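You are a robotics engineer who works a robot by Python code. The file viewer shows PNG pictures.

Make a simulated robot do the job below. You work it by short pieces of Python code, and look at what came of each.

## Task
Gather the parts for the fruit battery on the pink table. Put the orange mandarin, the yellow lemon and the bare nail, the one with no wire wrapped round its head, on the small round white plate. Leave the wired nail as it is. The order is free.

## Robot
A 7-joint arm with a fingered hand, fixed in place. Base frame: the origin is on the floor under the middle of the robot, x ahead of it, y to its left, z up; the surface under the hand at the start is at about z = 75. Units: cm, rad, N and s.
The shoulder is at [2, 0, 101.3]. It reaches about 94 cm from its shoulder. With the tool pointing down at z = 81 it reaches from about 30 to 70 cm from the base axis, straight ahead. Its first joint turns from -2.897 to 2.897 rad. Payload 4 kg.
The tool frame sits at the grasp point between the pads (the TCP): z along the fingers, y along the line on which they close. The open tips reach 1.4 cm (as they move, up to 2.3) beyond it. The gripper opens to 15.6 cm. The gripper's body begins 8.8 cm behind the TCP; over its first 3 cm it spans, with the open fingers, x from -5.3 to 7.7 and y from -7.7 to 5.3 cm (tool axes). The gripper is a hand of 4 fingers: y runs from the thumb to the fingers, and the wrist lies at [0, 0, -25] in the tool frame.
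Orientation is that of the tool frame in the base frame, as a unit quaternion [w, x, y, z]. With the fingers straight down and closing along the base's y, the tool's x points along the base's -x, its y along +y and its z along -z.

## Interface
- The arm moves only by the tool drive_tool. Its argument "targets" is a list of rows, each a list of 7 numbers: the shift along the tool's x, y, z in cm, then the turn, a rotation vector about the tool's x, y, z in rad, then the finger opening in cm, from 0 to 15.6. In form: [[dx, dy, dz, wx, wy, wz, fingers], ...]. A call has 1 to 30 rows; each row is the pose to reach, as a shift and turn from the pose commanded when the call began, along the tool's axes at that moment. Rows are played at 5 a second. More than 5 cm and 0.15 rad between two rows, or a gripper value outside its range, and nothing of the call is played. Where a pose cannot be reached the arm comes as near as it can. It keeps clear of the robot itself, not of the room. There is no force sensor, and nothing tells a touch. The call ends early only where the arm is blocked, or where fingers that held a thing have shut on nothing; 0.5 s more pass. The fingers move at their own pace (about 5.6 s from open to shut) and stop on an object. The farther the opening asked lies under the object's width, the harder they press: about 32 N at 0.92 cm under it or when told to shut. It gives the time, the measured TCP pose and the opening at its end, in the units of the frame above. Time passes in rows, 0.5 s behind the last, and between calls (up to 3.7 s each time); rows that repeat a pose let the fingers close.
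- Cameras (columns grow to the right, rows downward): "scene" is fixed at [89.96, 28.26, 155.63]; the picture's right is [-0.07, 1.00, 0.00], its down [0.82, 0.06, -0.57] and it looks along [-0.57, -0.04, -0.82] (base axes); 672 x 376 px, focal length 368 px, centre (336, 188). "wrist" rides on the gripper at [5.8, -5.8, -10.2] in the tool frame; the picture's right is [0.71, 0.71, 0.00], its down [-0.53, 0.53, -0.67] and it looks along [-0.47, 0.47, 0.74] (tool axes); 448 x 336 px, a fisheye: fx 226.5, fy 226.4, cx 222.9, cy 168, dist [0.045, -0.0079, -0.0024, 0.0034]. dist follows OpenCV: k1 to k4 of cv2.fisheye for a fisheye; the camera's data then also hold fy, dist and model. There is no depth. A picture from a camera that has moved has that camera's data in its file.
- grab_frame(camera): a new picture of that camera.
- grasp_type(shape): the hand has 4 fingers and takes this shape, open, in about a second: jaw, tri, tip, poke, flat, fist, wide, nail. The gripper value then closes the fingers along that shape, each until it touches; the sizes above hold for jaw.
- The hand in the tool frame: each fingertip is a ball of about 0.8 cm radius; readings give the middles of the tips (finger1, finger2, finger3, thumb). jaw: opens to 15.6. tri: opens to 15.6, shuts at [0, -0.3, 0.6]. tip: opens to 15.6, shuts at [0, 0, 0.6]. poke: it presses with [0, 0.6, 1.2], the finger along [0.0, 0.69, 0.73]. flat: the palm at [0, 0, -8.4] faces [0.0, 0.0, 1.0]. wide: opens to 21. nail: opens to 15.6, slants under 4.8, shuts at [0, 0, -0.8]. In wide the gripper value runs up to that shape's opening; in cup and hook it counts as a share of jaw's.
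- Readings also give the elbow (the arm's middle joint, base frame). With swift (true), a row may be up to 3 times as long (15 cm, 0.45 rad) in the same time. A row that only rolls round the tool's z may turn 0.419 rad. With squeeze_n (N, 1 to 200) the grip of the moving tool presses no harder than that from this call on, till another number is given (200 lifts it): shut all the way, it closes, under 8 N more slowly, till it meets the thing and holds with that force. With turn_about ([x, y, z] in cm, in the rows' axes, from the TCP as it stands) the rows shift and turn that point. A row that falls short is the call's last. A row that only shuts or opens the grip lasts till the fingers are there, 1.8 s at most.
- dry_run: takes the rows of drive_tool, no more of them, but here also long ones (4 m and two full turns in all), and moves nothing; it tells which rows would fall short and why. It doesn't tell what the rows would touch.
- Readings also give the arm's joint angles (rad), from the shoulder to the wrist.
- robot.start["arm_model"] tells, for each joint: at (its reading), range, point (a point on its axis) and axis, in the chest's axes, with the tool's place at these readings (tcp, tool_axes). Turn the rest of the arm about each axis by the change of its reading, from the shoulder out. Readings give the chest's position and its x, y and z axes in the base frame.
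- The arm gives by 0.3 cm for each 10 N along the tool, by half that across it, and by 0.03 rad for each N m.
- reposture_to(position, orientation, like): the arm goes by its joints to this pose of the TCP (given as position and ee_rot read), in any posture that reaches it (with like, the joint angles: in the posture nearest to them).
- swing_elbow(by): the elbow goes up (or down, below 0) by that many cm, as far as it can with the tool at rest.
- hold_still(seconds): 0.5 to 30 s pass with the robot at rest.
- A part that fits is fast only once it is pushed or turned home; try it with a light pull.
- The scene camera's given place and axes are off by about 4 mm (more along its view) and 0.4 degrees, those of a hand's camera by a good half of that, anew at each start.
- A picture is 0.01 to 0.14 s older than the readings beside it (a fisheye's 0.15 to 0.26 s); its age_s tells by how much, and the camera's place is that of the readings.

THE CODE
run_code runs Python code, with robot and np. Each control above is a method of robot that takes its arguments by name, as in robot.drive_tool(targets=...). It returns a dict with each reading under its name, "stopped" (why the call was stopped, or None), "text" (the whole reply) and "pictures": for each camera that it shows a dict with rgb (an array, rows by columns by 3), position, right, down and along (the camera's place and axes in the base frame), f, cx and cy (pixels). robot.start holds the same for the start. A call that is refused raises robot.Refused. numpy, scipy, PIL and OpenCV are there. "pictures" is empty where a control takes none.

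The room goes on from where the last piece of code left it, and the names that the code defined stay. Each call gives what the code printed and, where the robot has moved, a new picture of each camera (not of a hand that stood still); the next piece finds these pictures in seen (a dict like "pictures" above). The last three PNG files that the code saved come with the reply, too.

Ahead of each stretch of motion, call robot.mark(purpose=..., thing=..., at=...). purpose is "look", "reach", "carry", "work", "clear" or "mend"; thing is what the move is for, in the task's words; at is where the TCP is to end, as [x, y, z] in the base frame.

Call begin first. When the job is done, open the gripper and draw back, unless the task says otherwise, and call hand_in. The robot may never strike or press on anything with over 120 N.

Request:
begin()

```text
The code runs in /workdir/runs/start0.
clock: 0.0
position: [17.8, 44.95, 106.7]
ee_rot: [0.002, 0.0, 1.0, -0.001]
grip_width: 15.6
shape: jaw
fingertips: [[8.59, -0.02, 0.62], [0.01, 8.57, 0.67], [-8.61, -0.02, 0.65], [0.06, -8.65, 0.6]]
joint angles: [-0.26, 0.651, 1.497, 1.456, 2.491, -1.62, -3.011]
elbow: [20.51, 8.89, 127.08]
chest position: [-0.04, -0.0, 101.32]
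chest axes: [[1.0, 0.0004, 0.0], [-0.0004, 1.0, 0.0], [0.0, 0.0, 1.0]]
at 0 s; pictures: scene, wrist
```

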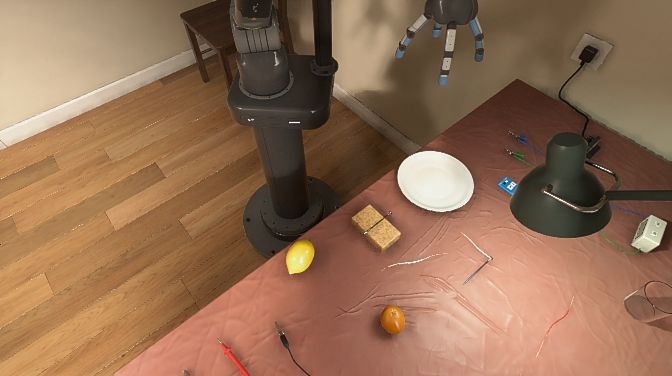

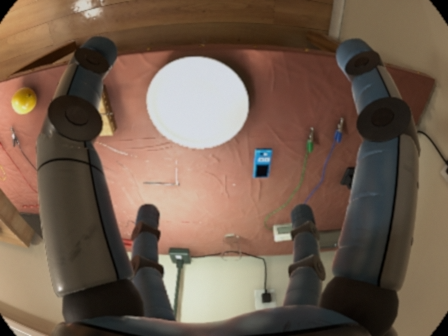

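```python
from PIL import Image
import cv2
print({k:v for k,v in robot.start.items() if k not in('pictures',)})
P=robot.start['pictures']
for c in P: print(c,{k:v for k,v in P[c].items() if k!='rgb'})
def crop(rgb,box,s,name):
    im=Image.fromarray(rgb).crop(box); im=im.resize((im.width*s,im.height*s),Image.BICUBIC); im.save(name)
crop(P['scene']['rgb'],(0,0,672,376),2,'a.png')
crop(P['scene']['rgb'],(270,140,530,350),5,'b.png')
crop(P['wrist']['rgb'],(0,0,448,336),3,'c.png')
```

```text
{'stopped': None, 'text': 'clock: 0.0\nposition: [17.8, 44.95, 106.7]\nee_rot: [0.002, 0.0, 1.0, -0.001]\ngrip_width: 15.6\nshape: jaw\nfingertips: [[8.59, -0.02, 0.62], [0.01, 8.57, 0.67], [-8.61, -0.02, 0.65], [0.06, -8.65, 0.6]]\njoint angles: [-0.26, 0.651, 1.497, 1.456, 2.491, -1.62, -3.011]\nelbow: [20.51, 8.89, 127.08]\nchest position: [-0.04, -0.0, 101.32]\nchest axes: [[1.0, 0.0004, 0.0], [-0.0004, 1.0, 0.0], [0.0, 0.0, 1.0]]', 'clock': 0.0, 'position': [17.8, 44.95, 106.7], 'ee_rot': [0.002, 0.0, 1.0, -0.001], 'grip_width': 15.6, 'shape': 'jaw', 'fingertips': [[8.59, -0.02, 0.62], [0.01, 8.57, 0.67], [-8.61, -0.02, 0.65], [0.06, -8.65, 0.6]], 'joint angles': [-0.26, 0.651, 1.497, 1.456, 2.491, -1.62, -3.011], 'elbow': [20.51, 8.89, 127.08], 'chest position': [-0.04, -0.0, 101.32], 'chest axes': [[1.0, 0.0004, 0.0], [-0.0004, 1.0, 0.0], [0.0, 0.0, 1.0]], 'arm_model': {'at': [-0.26058, 0.65118, 1.49784, 1.45508, 2.48989, -1.61914, -3.00999], 'range': [[-2.86234, 2.86234], [-1.46608, 2.05949], [-2.56563, 2.56563], [0.03491, 2.56563], [-2.86234, 2.86234], [-2.00713, 0.95993], [-3.00197, 3.00197]], 'point': [[2.0, 0.0, -16.47], [2.0, 0.0, 0.0], [7.72, 1.53, 7.77], [20.32, 8.73, 25.74], [21.04, 20.43, 29.26], [17.77, 44.96, 30.45], [17.78, 44.96, 23.45]], 'axis': [[0.0, 0.0, -1.0],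 [-0.2576, 0.9663, 0.0], [0.5856, 0.1561, 0.7954], [-0.7853, -0.1339, 0.6045], [-0.132, 0.9901, 0.0479], [0.9912, 0.132, 0.0017], [0.0018, -0.0002, -1.0]], 'slides': [False, False, False, False, False, False, False], 'tcp': [17.81, 44.96, 5.41], 'tool_axes': [[-1.0, -0.0008, -0.0018], [-0.0008, 1.0, -0.0002], [0.0018, -0.0002, -1.0]]}}
scene {'position': array([ 89.96,  28.26, 155.63]), 'right': array([-0.0731,  0.9973,  0.    ]), 'down': array([ 0.8177,  0.0599, -0.5726]), 'along': array([-0.571 , -0.0418, -0.8199]), 'f': 367.7, 'cx': 336.0, 'cy': 188.0, 'age_s': 0.126}
wrist {'position': array([ 11.87,  39.02, 116.92]), 'right': array([-0.7074,  0.7068, -0.0012]), 'down': array([0.5244, 0.5261, 0.6696]), 'along': array([ 0.4738,  0.4731, -0.7428]), 'f': 226.5, 'cx': 222.9, 'cy': 168.0, 'fy': 226.4, 'dist': array([ 0.045 , -0.0079, -0.0024,  0.0034]), 'model': 'fisheye', 'age_s': 0.239}
at 0 s; pictures: a.png, b.png, c.png
```

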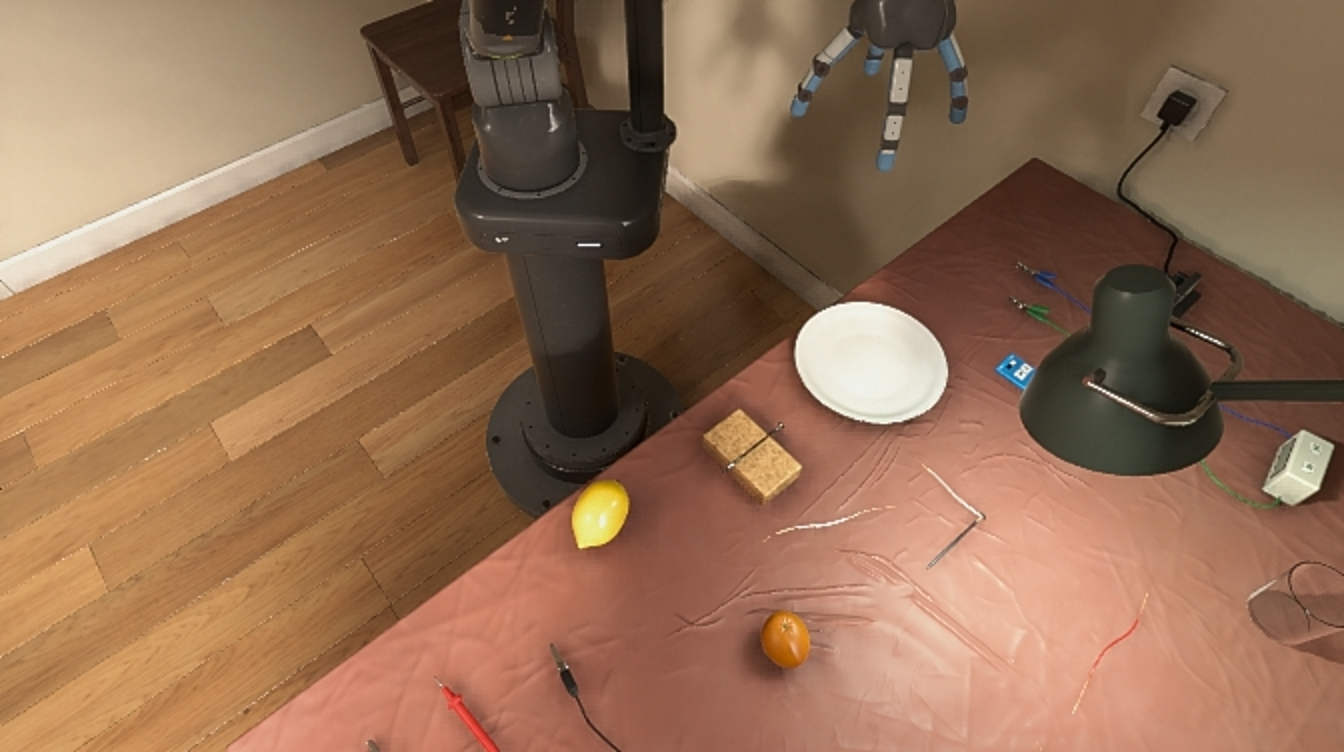

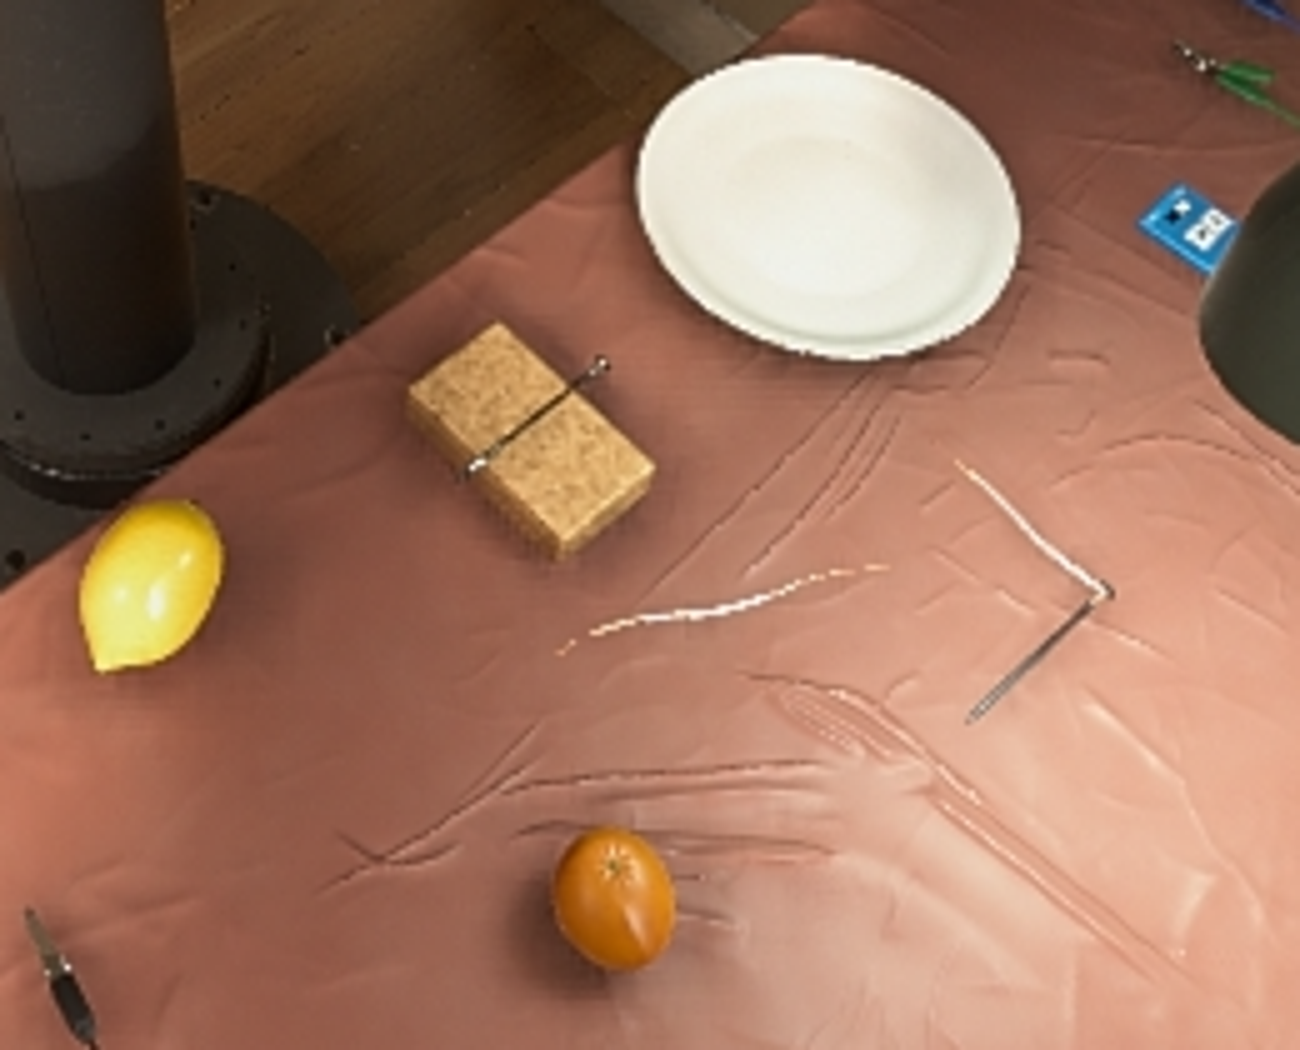

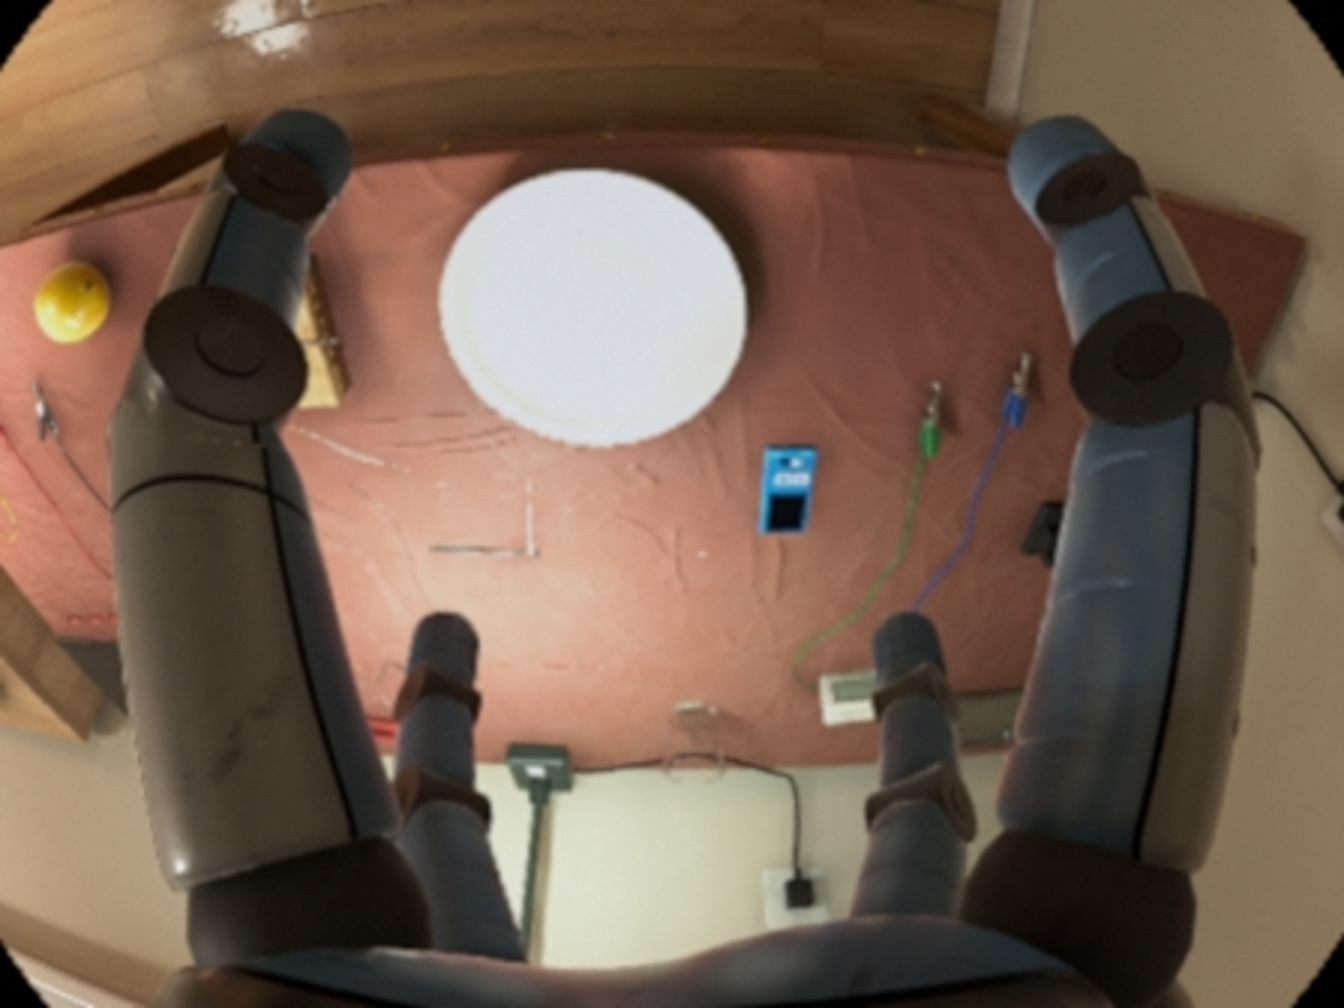

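```python
from scipy.spatial.transform import Rotation as Rot
from scipy.optimize import least_squares
def ray(c,u,v):
    if c.get('model')=='fisheye':
        x=(u-c['cx'])/c['f']; y=(v-c['cy'])/c['fy']; td=np.hypot(x,y); k=c['dist']; t=td
        for _ in range(30):
            t-= (t*(1+k[0]*t**2+k[1]*t**4+k[2]*t**6+k[3]*t**8)-td)/(1+3*k[0]*t**2+5*k[1]*t**4+7*k[2]*t**6+9*k[3]*t**8)
        d=np.array([np.sin(t)*x/max(td,1e-9),np.sin(t)*y/max(td,1e-9),np.cos(t)])
    else:
        d=np.array([(u-c['cx'])/c['f'],(v-c['cy'])/c['f'],1.])
    d=d[0]*np.array(c['right'])+d[1]*np.array(c['down'])+d[2]*np.array(c['along'])
    return np.array(c['position'],float),d/np.linalg.norm(d)
def proj(c,p):
    q=np.array(p,float)-c['position']; x,y,z=q@c['right'],q@c['down'],q@c['along']
    if c.get('model')=='fisheye':
        r=np.hypot(x,y); t=np.arctan2(r,z); k=c['dist']; td=t*(1+k[0]*t**2+k[1]*t**4+k[2]*t**6+k[3]*t**8)
        return np.stack([c['cx']+c['f']*td*x/r,c['cy']+c['fy']*td*y/r],-1)
    return np.stack([c['cx']+c['f']*x/z,c['cy']+c['f']*y/z],-1)
def onz(c,u,v,z):
    o,d=ray(c,u,v); return o+d*(z-o[2])/d[2]
def tri(*rs):
    A=np.zeros((3,3));b=np.zeros(3)
    for o,d in rs:
        M=np.eye(3)-np.outer(d,d);A+=M;b+=M@o
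    p=np.linalg.solve(A,b)
    return p,[round(float(np.linalg.norm(np.cross(p-o,d))),2) for o,d in rs]
np.set_printoptions(precision=2,suppress=True)
S=P['scene'];W=P['wrist']
def sb(x,y): return (270+x/5,140+y/5)
def sa(x,y): return (x/2,y/2)
def wc(x,y): return (x/3,y/3)
for n,s,w in [('wired head',sb(1103,594),wc(532,551)),('wired tip',sb(968,721),wc(431,548)),('lemon',sb(152,582),wc(72,302)),('plate',sb(829,207),wc(594,305)),('nailhead',sb(602,364),wc(337,342)),('cork c',sb(655,465),wc(338,405)),('corner',sa(1035,158),wc(1304,238)),('blue',sb(1180,185),wc(816,448)),('green',sa(1012,299),wc(937,383)),('wire end',sb(957,461),wc(529,480))]:
    print(n,tri(ray(S,*s),ray(W,*w)),onz(S,*s,75))
print('mand',onz(S,*sb(614,898),77.3))
for z in (77,78,79): print(onz(S,*sb(602,364),z),onz(S,*sb(468,472),z))
for z in (95,100,105,110,115,120): print(z,onz(S,*sa(1020,410),z),onz(S,*sa(1224,420),z),onz(S,*sa(1135,280),z+12))
# averaged scene
def avg(cam,n=8):
    fr=[robot.grab_frame(camera=cam)['pictures'][cam] for _ in range(n)]
    c=dict(fr[-1]); c['rgb']=np.mean([f['rgb'].astype(float) for f in fr],0).round().astype(np.uint8); return c
S0=avg('scene');W0=avg('wrist')
crop(S0['rgb'],(340,195,410,260),16,'a.png')
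crop(S0['rgb'],(270,225,420,345),8,'b.png')
crop(W0['rgb'],(120,200,330,336),6,'c.png')
```

```text
wired head (array([51.52, 61.57, 74.93]), [0.41, 0.41]) [51.45 61.98 75.  ]
wired tip (array([58.16, 54.55, 74.88]), [0.33, 0.33]) [58.16 54.86 75.  ]
lemon (array([54.99, 16.97, 77.44]), [0.58, 0.58]) [54.12 17.19 75.  ]
plate (array([29.62, 50.24, 74.79]), [0.74, 0.74]) [29.66 50.95 75.  ]
nailhead (array([42.29, 37.71, 78.  ]), [0.48, 0.48]) [40.5  38.57 75.  ]
cork c (array([47.46, 40.28, 77.49]), [0.43, 0.43]) [46.12 41.11 75.  ]
corner (array([-19.68,  84.19,  71.91]), [0.2, 0.2]) [-15.39  81.92  75.  ]
blue (array([26.44, 70.28, 74.47]), [0.17, 0.17]) [26.76 70.19 75.  ]
green (array([15.78, 72.48, 73.8 ]), [0.22, 0.22]) [16.71 72.08 75.  ]
wire end (array([44.83, 55.9 , 75.  ]), [0.08, 0.08]) [44.81 55.98 75.  ]
mand [67.82 38.48 77.3 ]
[41.72 38.32 77.  ] [48.25 31.84 77.  ]
[42.34 38.19 78.  ] [48.78 31.79 78.  ]
[42.95 38.06 79.  ] [49.31 31.75 79.  ]
95 [49.29 59.27 95.  ] [49.01 78.68 95.  ] [ 42.73  66.   107.  ]
100 [ 52.64  56.71 100.  ] [ 52.38  74.53 100.  ] [ 47.58  62.12 112.  ]
105 [ 56.    54.16 105.  ] [ 55.76  70.37 105.  ] [ 52.44  58.24 117.  ]
110 [ 59.35  51.6  110.  ] [ 59.14  66.21 110.  ] [ 57.3   54.36 122.  ]
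115 [ 62.7   49.04 115.  ] [ 62.52  62.05 115.  ] [ 62.15  50.48 127.  ]
120 [ 66.06  46.48 120.  ] [ 65.89  57.89 120.  ] [ 67.01  46.6  132.  ]
at 0 s; pictures: a.png, b.png, c.png
```

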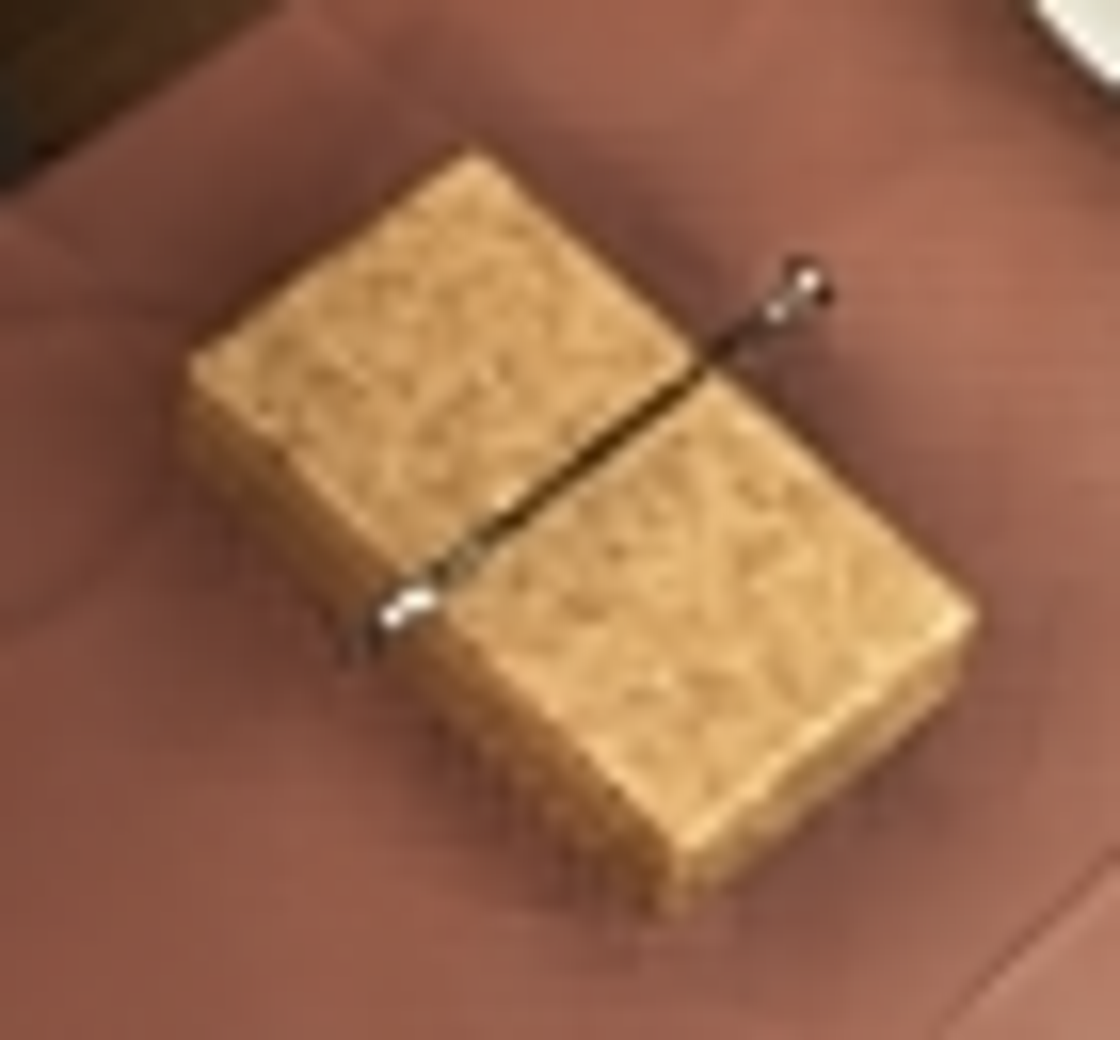

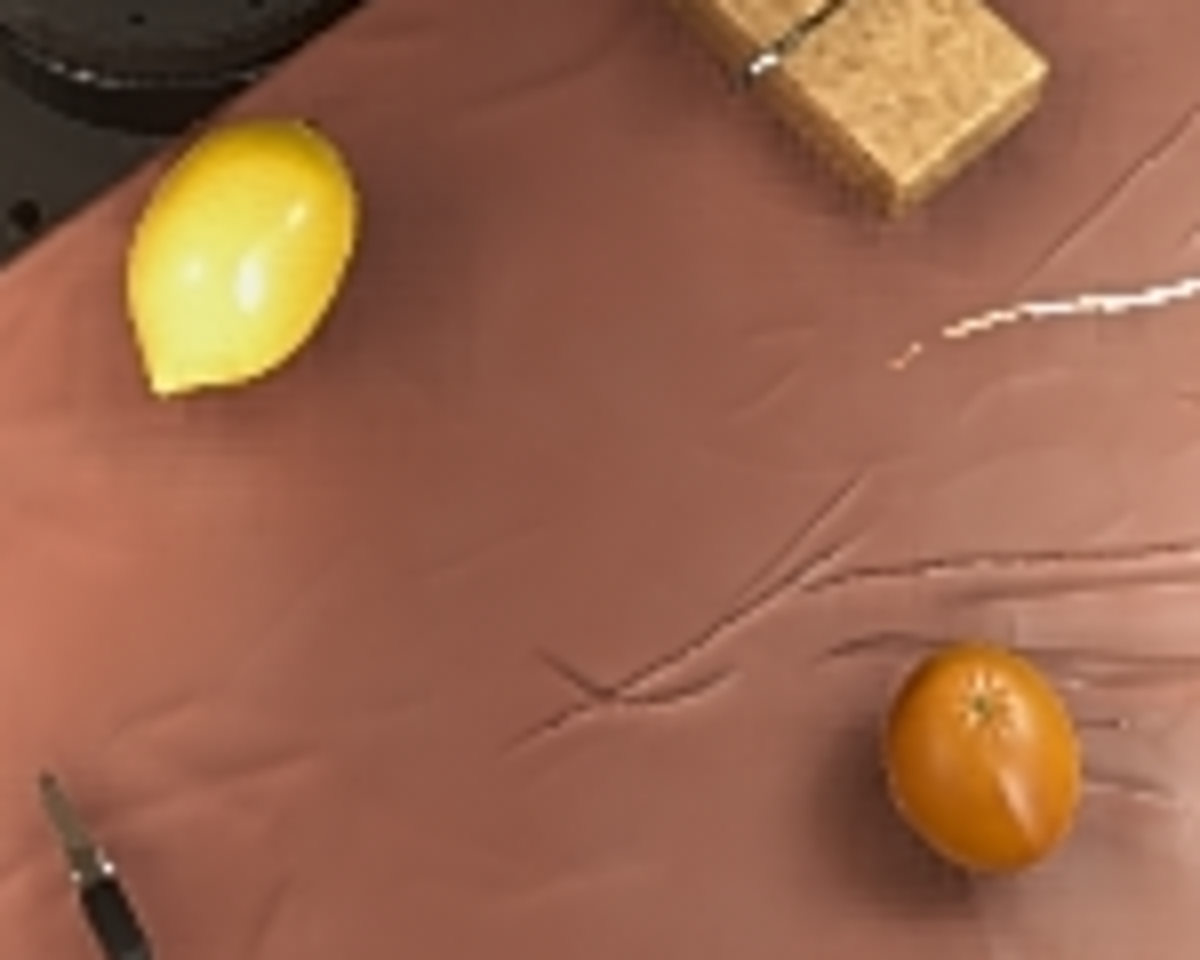

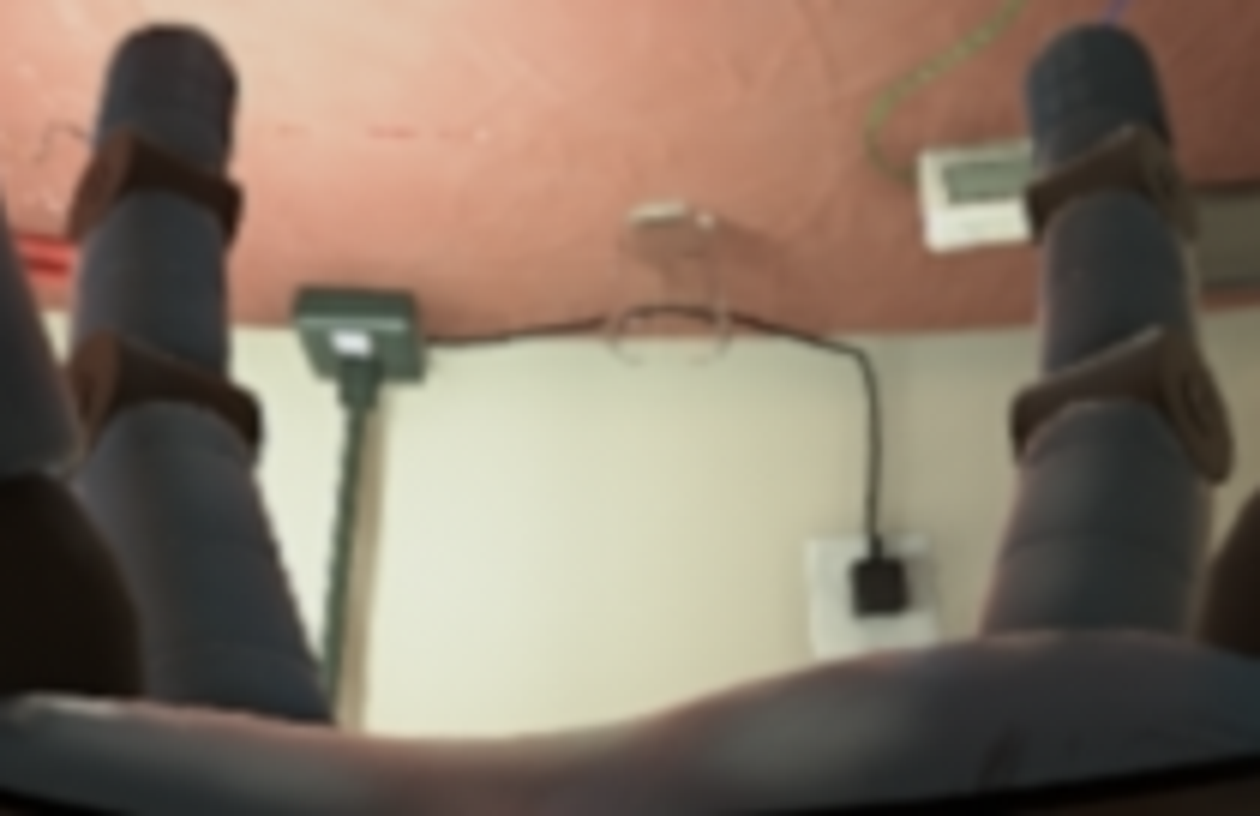

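```python
def Rof(r):
    q=r['ee_rot']; return Rot.from_quat([q[1],q[2],q[3],q[0]])
def tipsW(r): return np.array(r['position'])+Rof(r).apply(np.array(r['fingertips']))
from PIL import ImageDraw
def over(c,box,s,name,pts=(),lines=(),gain=None):
    rgb=c['rgb']
    if gain: rgb=np.clip((rgb.astype(float)-gain[0])*255/(gain[1]-gain[0]),0,255).astype(np.uint8)
    im=Image.fromarray(rgb).crop(box); im=im.resize((im.width*s,im.height*s),Image.BICUBIC); d=ImageDraw.Draw(im)
    for p in pts:
        u,v=(proj(c,p)-box[:2])*s; d.ellipse([u-3,v-3,u+3,v+3],fill=(0,255,0))
    for l in lines:
        d.line([tuple((proj(c,p)-box[:2])*s) for p in l],fill=(0,255,255))
    im.save(name)
over(S0,(385,10,495,95),10,'a.png',tipsW(robot.start))
over(S0,(390,143,482,220),12,'b.png',gain=(190,255))
def sc(x,y): return (340+x/16,195+y/16)
cs=[onz(S0,*sc(*p),77.6) for p in [(474,142),(982,612),(678,853),(185,368)]]
print(np.array(cs),[np.linalg.norm(cs[i]-cs[i-1]) for i in range(4)])
print('bottom',onz(S0,*sc(668,922),75), [ (z,onz(S0,*sc(678,853),z)) for z in (77,77.5,78)])
for nm,c,seed in(('S',S0,(436,181)),('W',W0,(198,102))):
    m=(c['rgb'][...,2]>150).astype(np.uint8); n,l=cv2.connectedComponents(m); m=(l==l[seed[1],seed[0]]).astype(np.uint8)
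    ct=cv2.findContours(m,cv2.RETR_EXTERNAL,cv2.CHAIN_APPROX_NONE)[0][0][:,0]+0.5
    for z in (76,77,78):
        p=np.array([onz(c,*u,z)[:2] for u in ct]); f=least_squares(lambda a:np.linalg.norm(p-a[:2],axis=1)-a[2],[30,50,10],loss='soft_l1',f_scale=.1)
        print(nm,z,f.x,np.std(f.fun))
```

```text
[[39.85 33.06 77.6 ]
 [47.6  40.78 77.6 ]
 [51.87 36.27 77.6 ]
 [44.28 28.74 77.6 ]] [np.float64(6.187009991688597), np.float64(10.935910270366215), np.float64(6.212399004851098), np.float64(10.695714023079908)]
bottom [51.74 36.39 75.  ] [(77, array([51.58, 36.33, 77.  ])), (77.5, array([51.82, 36.28, 77.5 ])), (78, array([52.06, 36.23, 78.  ]))]
S 76 [29.83 50.58  9.94] 0.09578547147002406
S 77 [30.59 50.3   9.81] 0.0945819688130829
S 78 [31.34 50.02  9.69] 0.09337848473921591
W 76 [30.22 49.88 10.3 ] 0.09621973377405744
W 77 [29.78 49.62 10.05] 0.09385954411366254
W 78 [29.33 49.35  9.8 ] 0.09149944678901145
at 0 s; pictures: a.png, b.png
```

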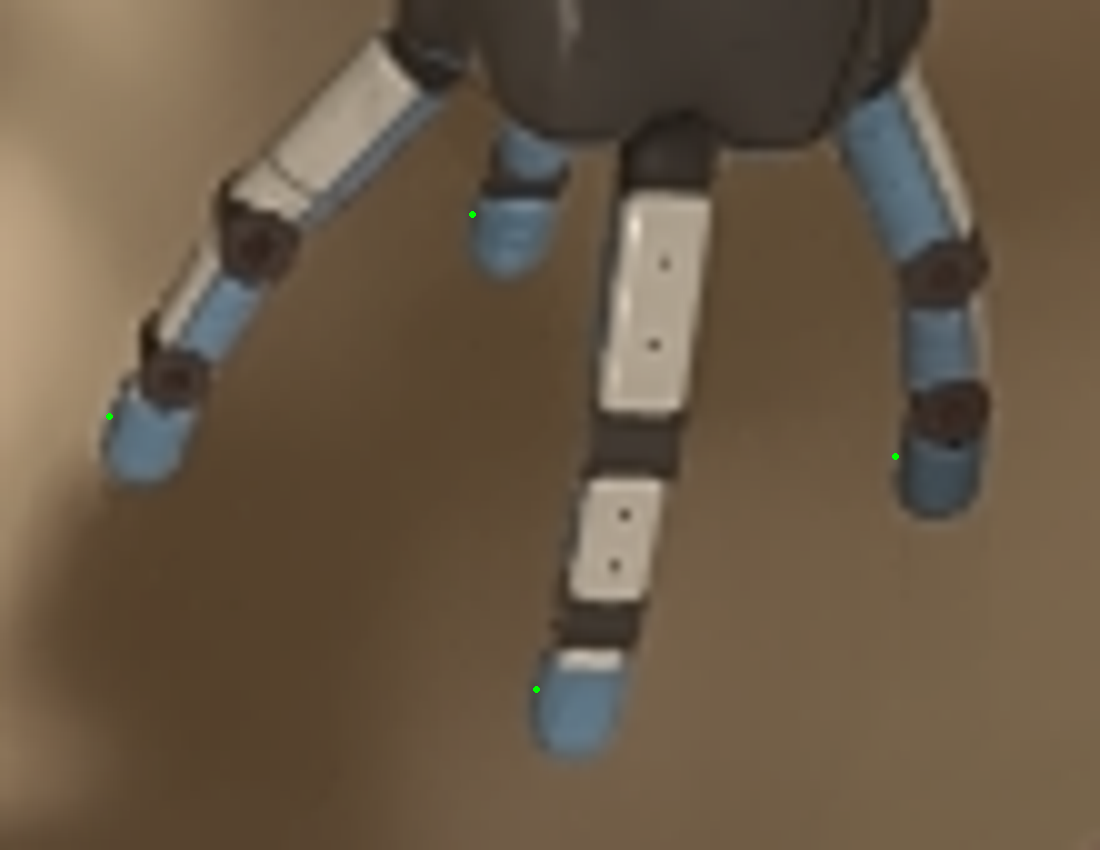

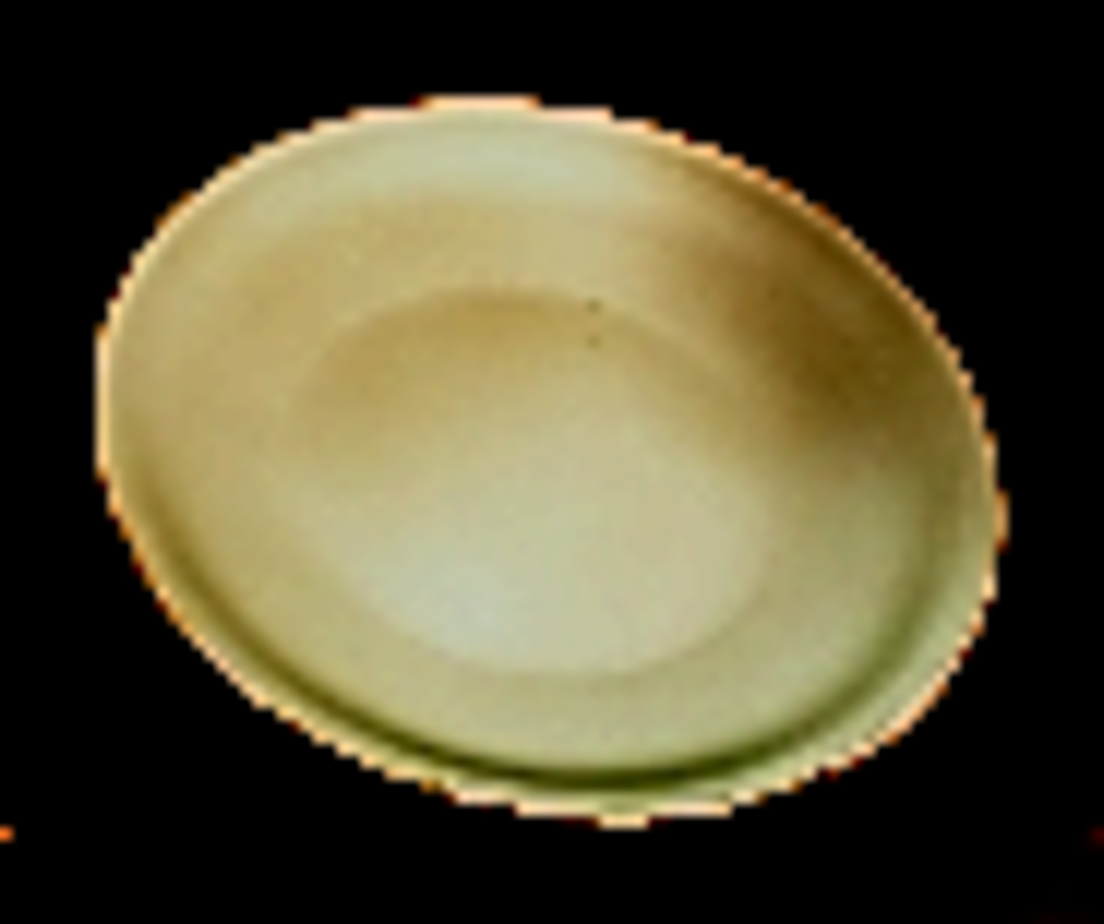

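```python
def circ(c,p,r):
    d=p-c['position']; D=np.linalg.norm(d); d/=D; a=np.cross(d,[0.3,0.2,1]);a/=np.linalg.norm(a);b=np.cross(d,a); rr=r/np.sqrt(1-(r/D)**2)
    return [p+rr*(np.cos(t)*a+np.sin(t)*b) for t in np.linspace(0,2*np.pi,40)]
over(W0,(0,0,448,336),3,'a.png',tipsW(robot.start),[circ(W0,t,0.8) for t in tipsW(robot.start)])
R0=Rot.from_quat([0,1,0,0])
def ori(yaw,tilt=0,az=0):
    a=np.radians(az)
    return Rot.from_rotvec(np.radians(tilt)*np.array([np.sin(a),-np.cos(a),0]))*Rot.from_euler('z',yaw,degrees=True)*R0
cur={'p':np.array(robot.start['position']),'R':Rof(robot.start),'g':15.6}
def row(p,R,g):
    return [*cur['R'].inv().apply(np.array(p)-cur['p']).tolist(),*(cur['R'].inv()*R).as_rotvec().tolist(),float(g)]
print(ori(-15,20,30).apply([0,0,1]))
print(robot.dry_run(targets=[row([45,34.3,88],ori(-45),3),row([45,34.3,78],ori(-45),3),row([45,34.3,84],ori(-45),3),row([30,49.5,84],ori(-45),3),row([30,49.5,77],ori(-45),3),row([30,49.5,86],ori(-45),3),row([55,16.5,86],ori(-20),3),row([55,16.5,78],ori(-20),3)])['text'])
for t in (0,10,15,20,25):
    print(t,robot.dry_run(targets=[row([30,49.5,88],ori(-20),3),row([64,35.5,87],ori(-15,t,30),3),row([67.3,37.5,77.6],ori(-15,t,30),3)])['text'])
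```

```text
[ 0.3   0.17 -0.94]
would fall short: row 7, 8 (row 7: joint 7 at its end (1 is at the shoulder); short by 10.3 cm and 0.122 rad; another posture of the arm reaches the last pose)
fingertips at the last pose, as now bent (base frame): [[46.9, 19.5, 77.3], [57.9, 24.7, 77.3], [63.0, 13.7, 77.3], [52.0, 8.5, 77.3]]
0 would fall short: row 2, 3 (row 2: joint 7 at its end (1 is at the shoulder); short by 22.4 cm and 0.07 rad; no clear posture reaches the last pose from here; it does with the tool turned by [0.262, -0.454, 0.0] rad about the base axes)
fingertips at the last pose, as now bent (base frame): [[58.9, 39.8, 76.9], [69.5, 45.9, 76.9], [75.6, 35.4, 76.9], [65.0, 29.3, 76.9]]
10 would fall short: row 2, 3 (row 2: joint 7 at its end (1 is at the shoulder); short by 20.5 cm and 0.122 rad; no clear posture reaches the last pose from here; it does with the tool turned by [0.506, -0.14, 0.07] rad about the base axes)
fingertips at the last pose, as now bent (base frame): [[59.1, 39.9, 75.9], [69.5, 45.9, 78.0], [75.6, 35.4, 78.0], [65.2, 29.4, 75.9]]
15 would fall short: row 2, 3 (row 2: joint 7 at its end (1 is at the shoulder); short by 19.5 cm and 0.157 rad; another posture of the arm reaches the last pose)
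fingertips at the last pose, as now bent (base frame): [[59.3, 40.0, 75.4], [69.4, 45.9, 78.5], [75.5, 35.4, 78.5], [65.3, 29.5, 75.4]]
20 would fall short: row 2, 3 (row 2: joint 7 at its end (1 is at the shoulder); short by 18.1 cm and 0.175 rad; another posture of the arm reaches the last pose)
fingertips at the last pose, as now bent (base frame): [[59.4, 40.1, 74.9], [69.3, 45.8, 79.0], [75.4, 35.3, 79.0], [65.5, 29.6, 74.9]]
25 would fall short: row 2, 3 (row 2: joint 7 at its end (1 is at the shoulder); short by 16.5 cm and 0.209 rad; another posture of the arm reaches the last pose)
fingertips at the last pose, as now bent (base frame): [[59.6, 40.2, 74.4], [69.2, 45.7, 79.6], [75.3, 35.2, 79.5], [65.7, 29.7, 74.4]]
at 0 s; pictures: scene, wrist, a.png
```

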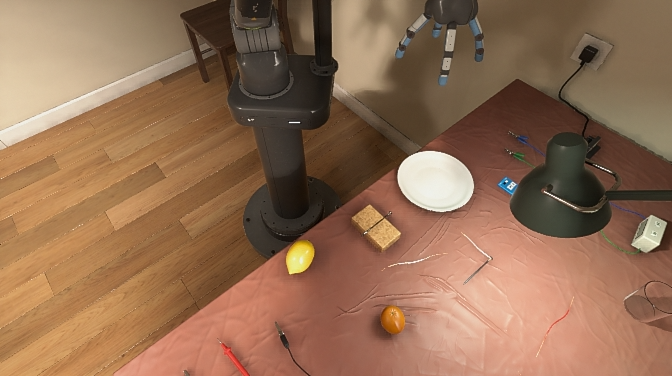

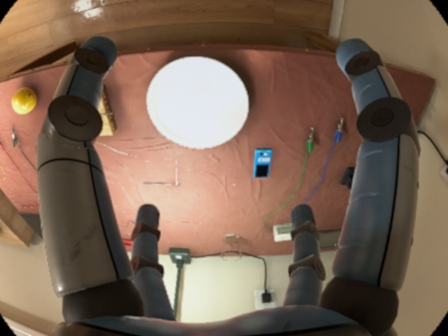

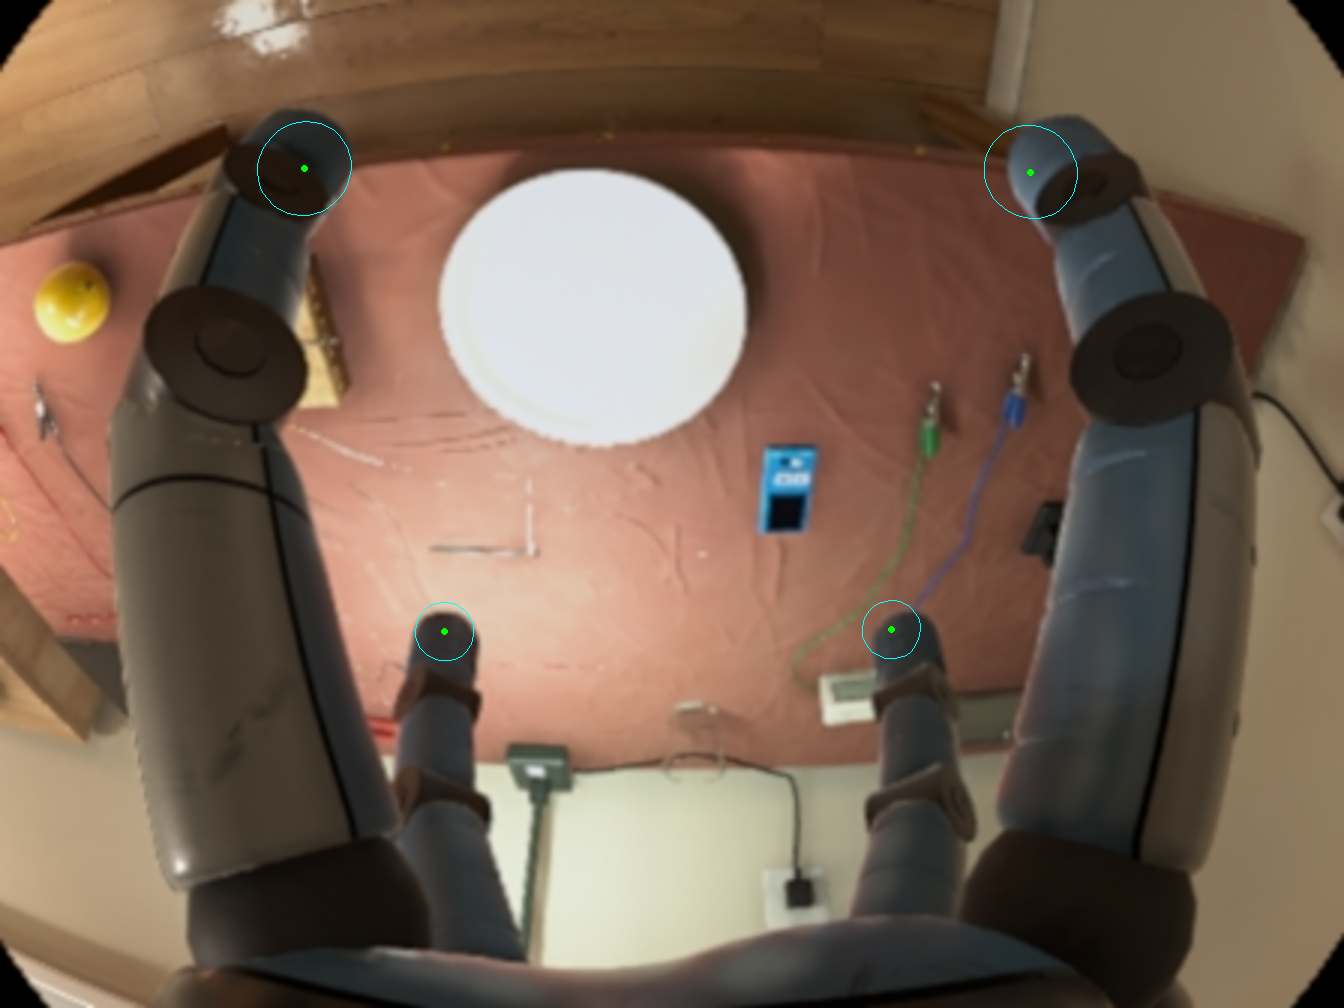

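```python
print(robot.dry_run(targets=[row([45,34.3,88],ori(-45),3),row([45,34.3,78],ori(-45),3),row([45,34.3,84],ori(-45),3),row([30,49.5,84],ori(-45),3),row([30,49.5,77],ori(-45),3),row([30,49.5,86],ori(-45),3),row([55,16.5,86],ori(-110),3),row([55,16.5,78],ori(-110),3),row([55,16.5,86],ori(-110),3),row([30,49.5,86],ori(-90),3),row([30,49.5,78],ori(-90),3)])['text'])
for t in (15,20,25):
    print(t,robot.dry_run(targets=[row([30,49.5,88],ori(-90),3),row([64,35.5,87],ori(-105,t,30),3),row([67.3,37.5,77.6],ori(-105,t,30),3)])['text'])
AM=robot.start['arm_model']
def fk(q):
    T=[]; R=Rot.identity(); t=np.zeros(3); pts=[]
    for i in range(7):
        p=np.array(AM['point'][i]); r=Rot.from_rotvec(np.array(AM['axis'][i])*(q[i]-AM['at'][i]))
        pts.append(R.apply(p)+t+[0,0,101.3])
        t=t+R.apply(p-r.apply(p)); R=R*r
    return R.apply(AM['tcp'])+t+[0,0,101.3],R*Rot.from_matrix(np.array(AM['tool_axes']).T),np.array(pts)
def ik(p,R,q0):
    lo,hi=np.array(AM['range']).T
    def f(q):
        a,b,_=fk(q); return np.r_[a-p,30*(b*R.inv()).as_rotvec(),0.05*(q-q0)]
    s=least_squares(f,np.clip(q0,lo+1e-3,hi-1e-3),bounds=(lo,hi)); return s.x,np.linalg.norm(s.fun[:6])
q=np.array(AM['at'])
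for p,R in [([45,34.3,88],ori(-45)),([45,34.3,78],ori(-45)),([30,49.5,78],ori(-45)),([55,16.5,78],ori(-110)),([67.3,37.5,77.6],ori(-105,20,30))]:
    q,e=ik(np.array(p),R,q); print(q,round(e,3),fk(q)[2][3])
```

```text
every row is in reach
fingertips at the last pose, as now bent (base frame): [[29.9, 58.2, 77.4], [38.6, 49.6, 77.4], [30.0, 41.0, 77.4], [21.4, 49.6, 77.4]]
15 every row is in reach
fingertips at the last pose, as now bent (base frame): [[69.4, 45.9, 78.5], [75.5, 35.4, 78.5], [65.3, 29.5, 75.4], [59.3, 40.0, 75.4]]
20 every row is in reach
fingertips at the last pose, as now bent (base frame): [[69.3, 45.8, 79.0], [75.4, 35.3, 79.0], [65.5, 29.6, 74.9], [59.4, 40.1, 74.9]]
25 every row is in reach
fingertips at the last pose, as now bent (base frame): [[69.2, 45.7, 79.6], [75.3, 35.2, 79.5], [65.7, 29.7, 74.4], [59.6, 40.2, 74.4]]
[ 0.03  0.89  1.12  1.47  2.33 -1.29 -2.76] 0.0 [ 28.36   2.56 120.61]
[-0.01  1.02  1.01  1.53  2.22 -1.12 -2.7 ] 0.0 [ 30.68   3.51 116.78]
[-0.44  1.05  1.    1.44  2.22 -1.16 -2.35] 0.0 [ 27.26  15.21 115.62]
[ 0.23  0.9   0.78  1.5   2.44 -1.03 -2.06] 0.0 [ 29.11  -3.63 119.36]
[-0.25  1.26  0.73  0.77  2.32 -0.95 -2.08] 0.0 [ 32.24  10.37 108.56]
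at 0 s; pictures: scene, wrist
```

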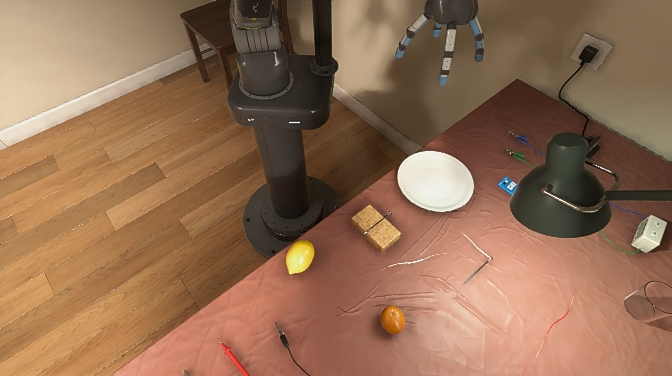

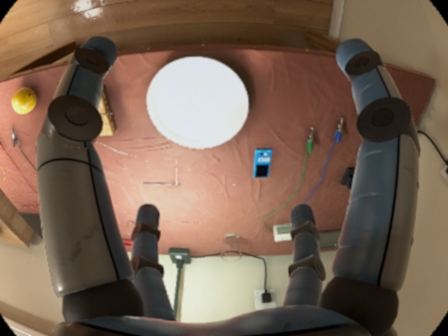

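```python
from scipy.spatial.transform import Slerp
from scipy.interpolate import BSpline
def path(ctrl,R=None,g=None,n=None,v=3.0,rwin=(0,1),gwin=(0,1)):
    """smooth curve from the commanded pose through control points (corners rounded)"""
    C=np.array([cur['p'],*ctrl],float); k=min(2,len(C)-1)
    kn=np.r_[[0]*k,np.linspace(0,1,len(C)-k+1),[1]*k]; pts=BSpline(kn,C,k)(np.linspace(0,1,400))
    s=np.r_[0,np.cumsum(np.linalg.norm(np.diff(pts,axis=0),axis=1))]
    R=cur['R'] if R is None else R; g=cur['g'] if g is None else g
    ang=(cur['R'].inv()*R).magnitude()
    if n is None: n=int(max(3,np.ceil(s[-1]/v*1.3),np.ceil(ang/(rwin[1]-rwin[0])/0.14*1.35)))
    t=np.arange(1,n+1)/n; e=0.4*t+0.6*(3*t**2-2*t**3)
    sl=Slerp([0,1],Rot.concatenate([cur['R'],R])); out=[]
    for ti,ei in zip(t,e):
        p=np.array([np.interp(ei*s[-1],s,pts[:,j]) for j in range(3)])
        out.append((p,sl(np.clip((ei-rwin[0])/(rwin[1]-rwin[0]),0,1)),cur['g']+(g-cur['g'])*np.clip((ti-gwin[0])/(gwin[1]-gwin[0]),0,1)))
    return out
def play(poses,**kw):
    global last
    last=robot.drive_tool(targets=[row(*x) for x in poses],**kw)
    cur['p'],cur['R'],cur['g']=np.array(poses[-1][0],float),poses[-1][1],poses[-1][2]
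    print(last['text'],'\nSTOPPED:',last['stopped']); return last
robot.mark(purpose='reach',thing='the bare nail',at=[44.9,34.4,79.2])
print(robot.grasp_type(shape='nail')['text'])
r1=play(path([[42,35.5,98],[44.9,34.4,88]],ori(-45),6.0,n=18))
S1=avg('scene');W1=avg('wrist')
over(W1,(0,0,448,336),3,'a.png',tipsW(r1),[circ(W1,t,0.8) for t in tipsW(r1)])
over(S1,(290,110,480,270),7,'b.png',tipsW(r1))
```

```text
clock: 0.9
position: [17.81, 44.95, 106.7]
ee_rot: [0.002, 0.001, 1.0, -0.001]
grip_width: 15.61
shape: nail
fingertips: [[10.78, 0.04, -0.72], [0.01, 8.57, 0.67], [-10.81, 0.09, -0.6], [0.06, -8.65, 0.6]]
joint angles: [-0.26, 0.651, 1.497, 1.456, 2.491, -1.62, -3.011]
elbow: [20.51, 8.89, 127.08]
chest position: [-0.04, -0.0, 101.32]
chest axes: [[1.0, 0.0, 0.0], [0.0, 1.0, 0.0], [0.0, 0.0, 1.0]]
clock: 5.1
position: [44.8, 34.4, 87.96]
ee_rot: [-0.002, 0.381, 0.924, 0.0]
grip_width: 6.2
shape: nail
fingertips: [[11.38, 0.0, -1.14], [-0.01, 3.58, -0.06], [-11.34, -0.02, -1.15], [0.0, -3.55, -0.11]]
joint angles: [0.103, 1.068, 1.351, 1.47, 2.101, -1.428, -2.658]
elbow: [31.21, 0.75, 116.37]
joints allow a turn about the tool's z of: [5.934, -0.349]
chest position: [-0.04, -0.0, 101.32]
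chest axes: [[1.0, 0.0, 0.0], [0.0, 1.0, 0.0], [0.0, 0.0, 1.0]] 
STOPPED: None
at 5 s; pictures: scene, wrist, a.png, b.png
```

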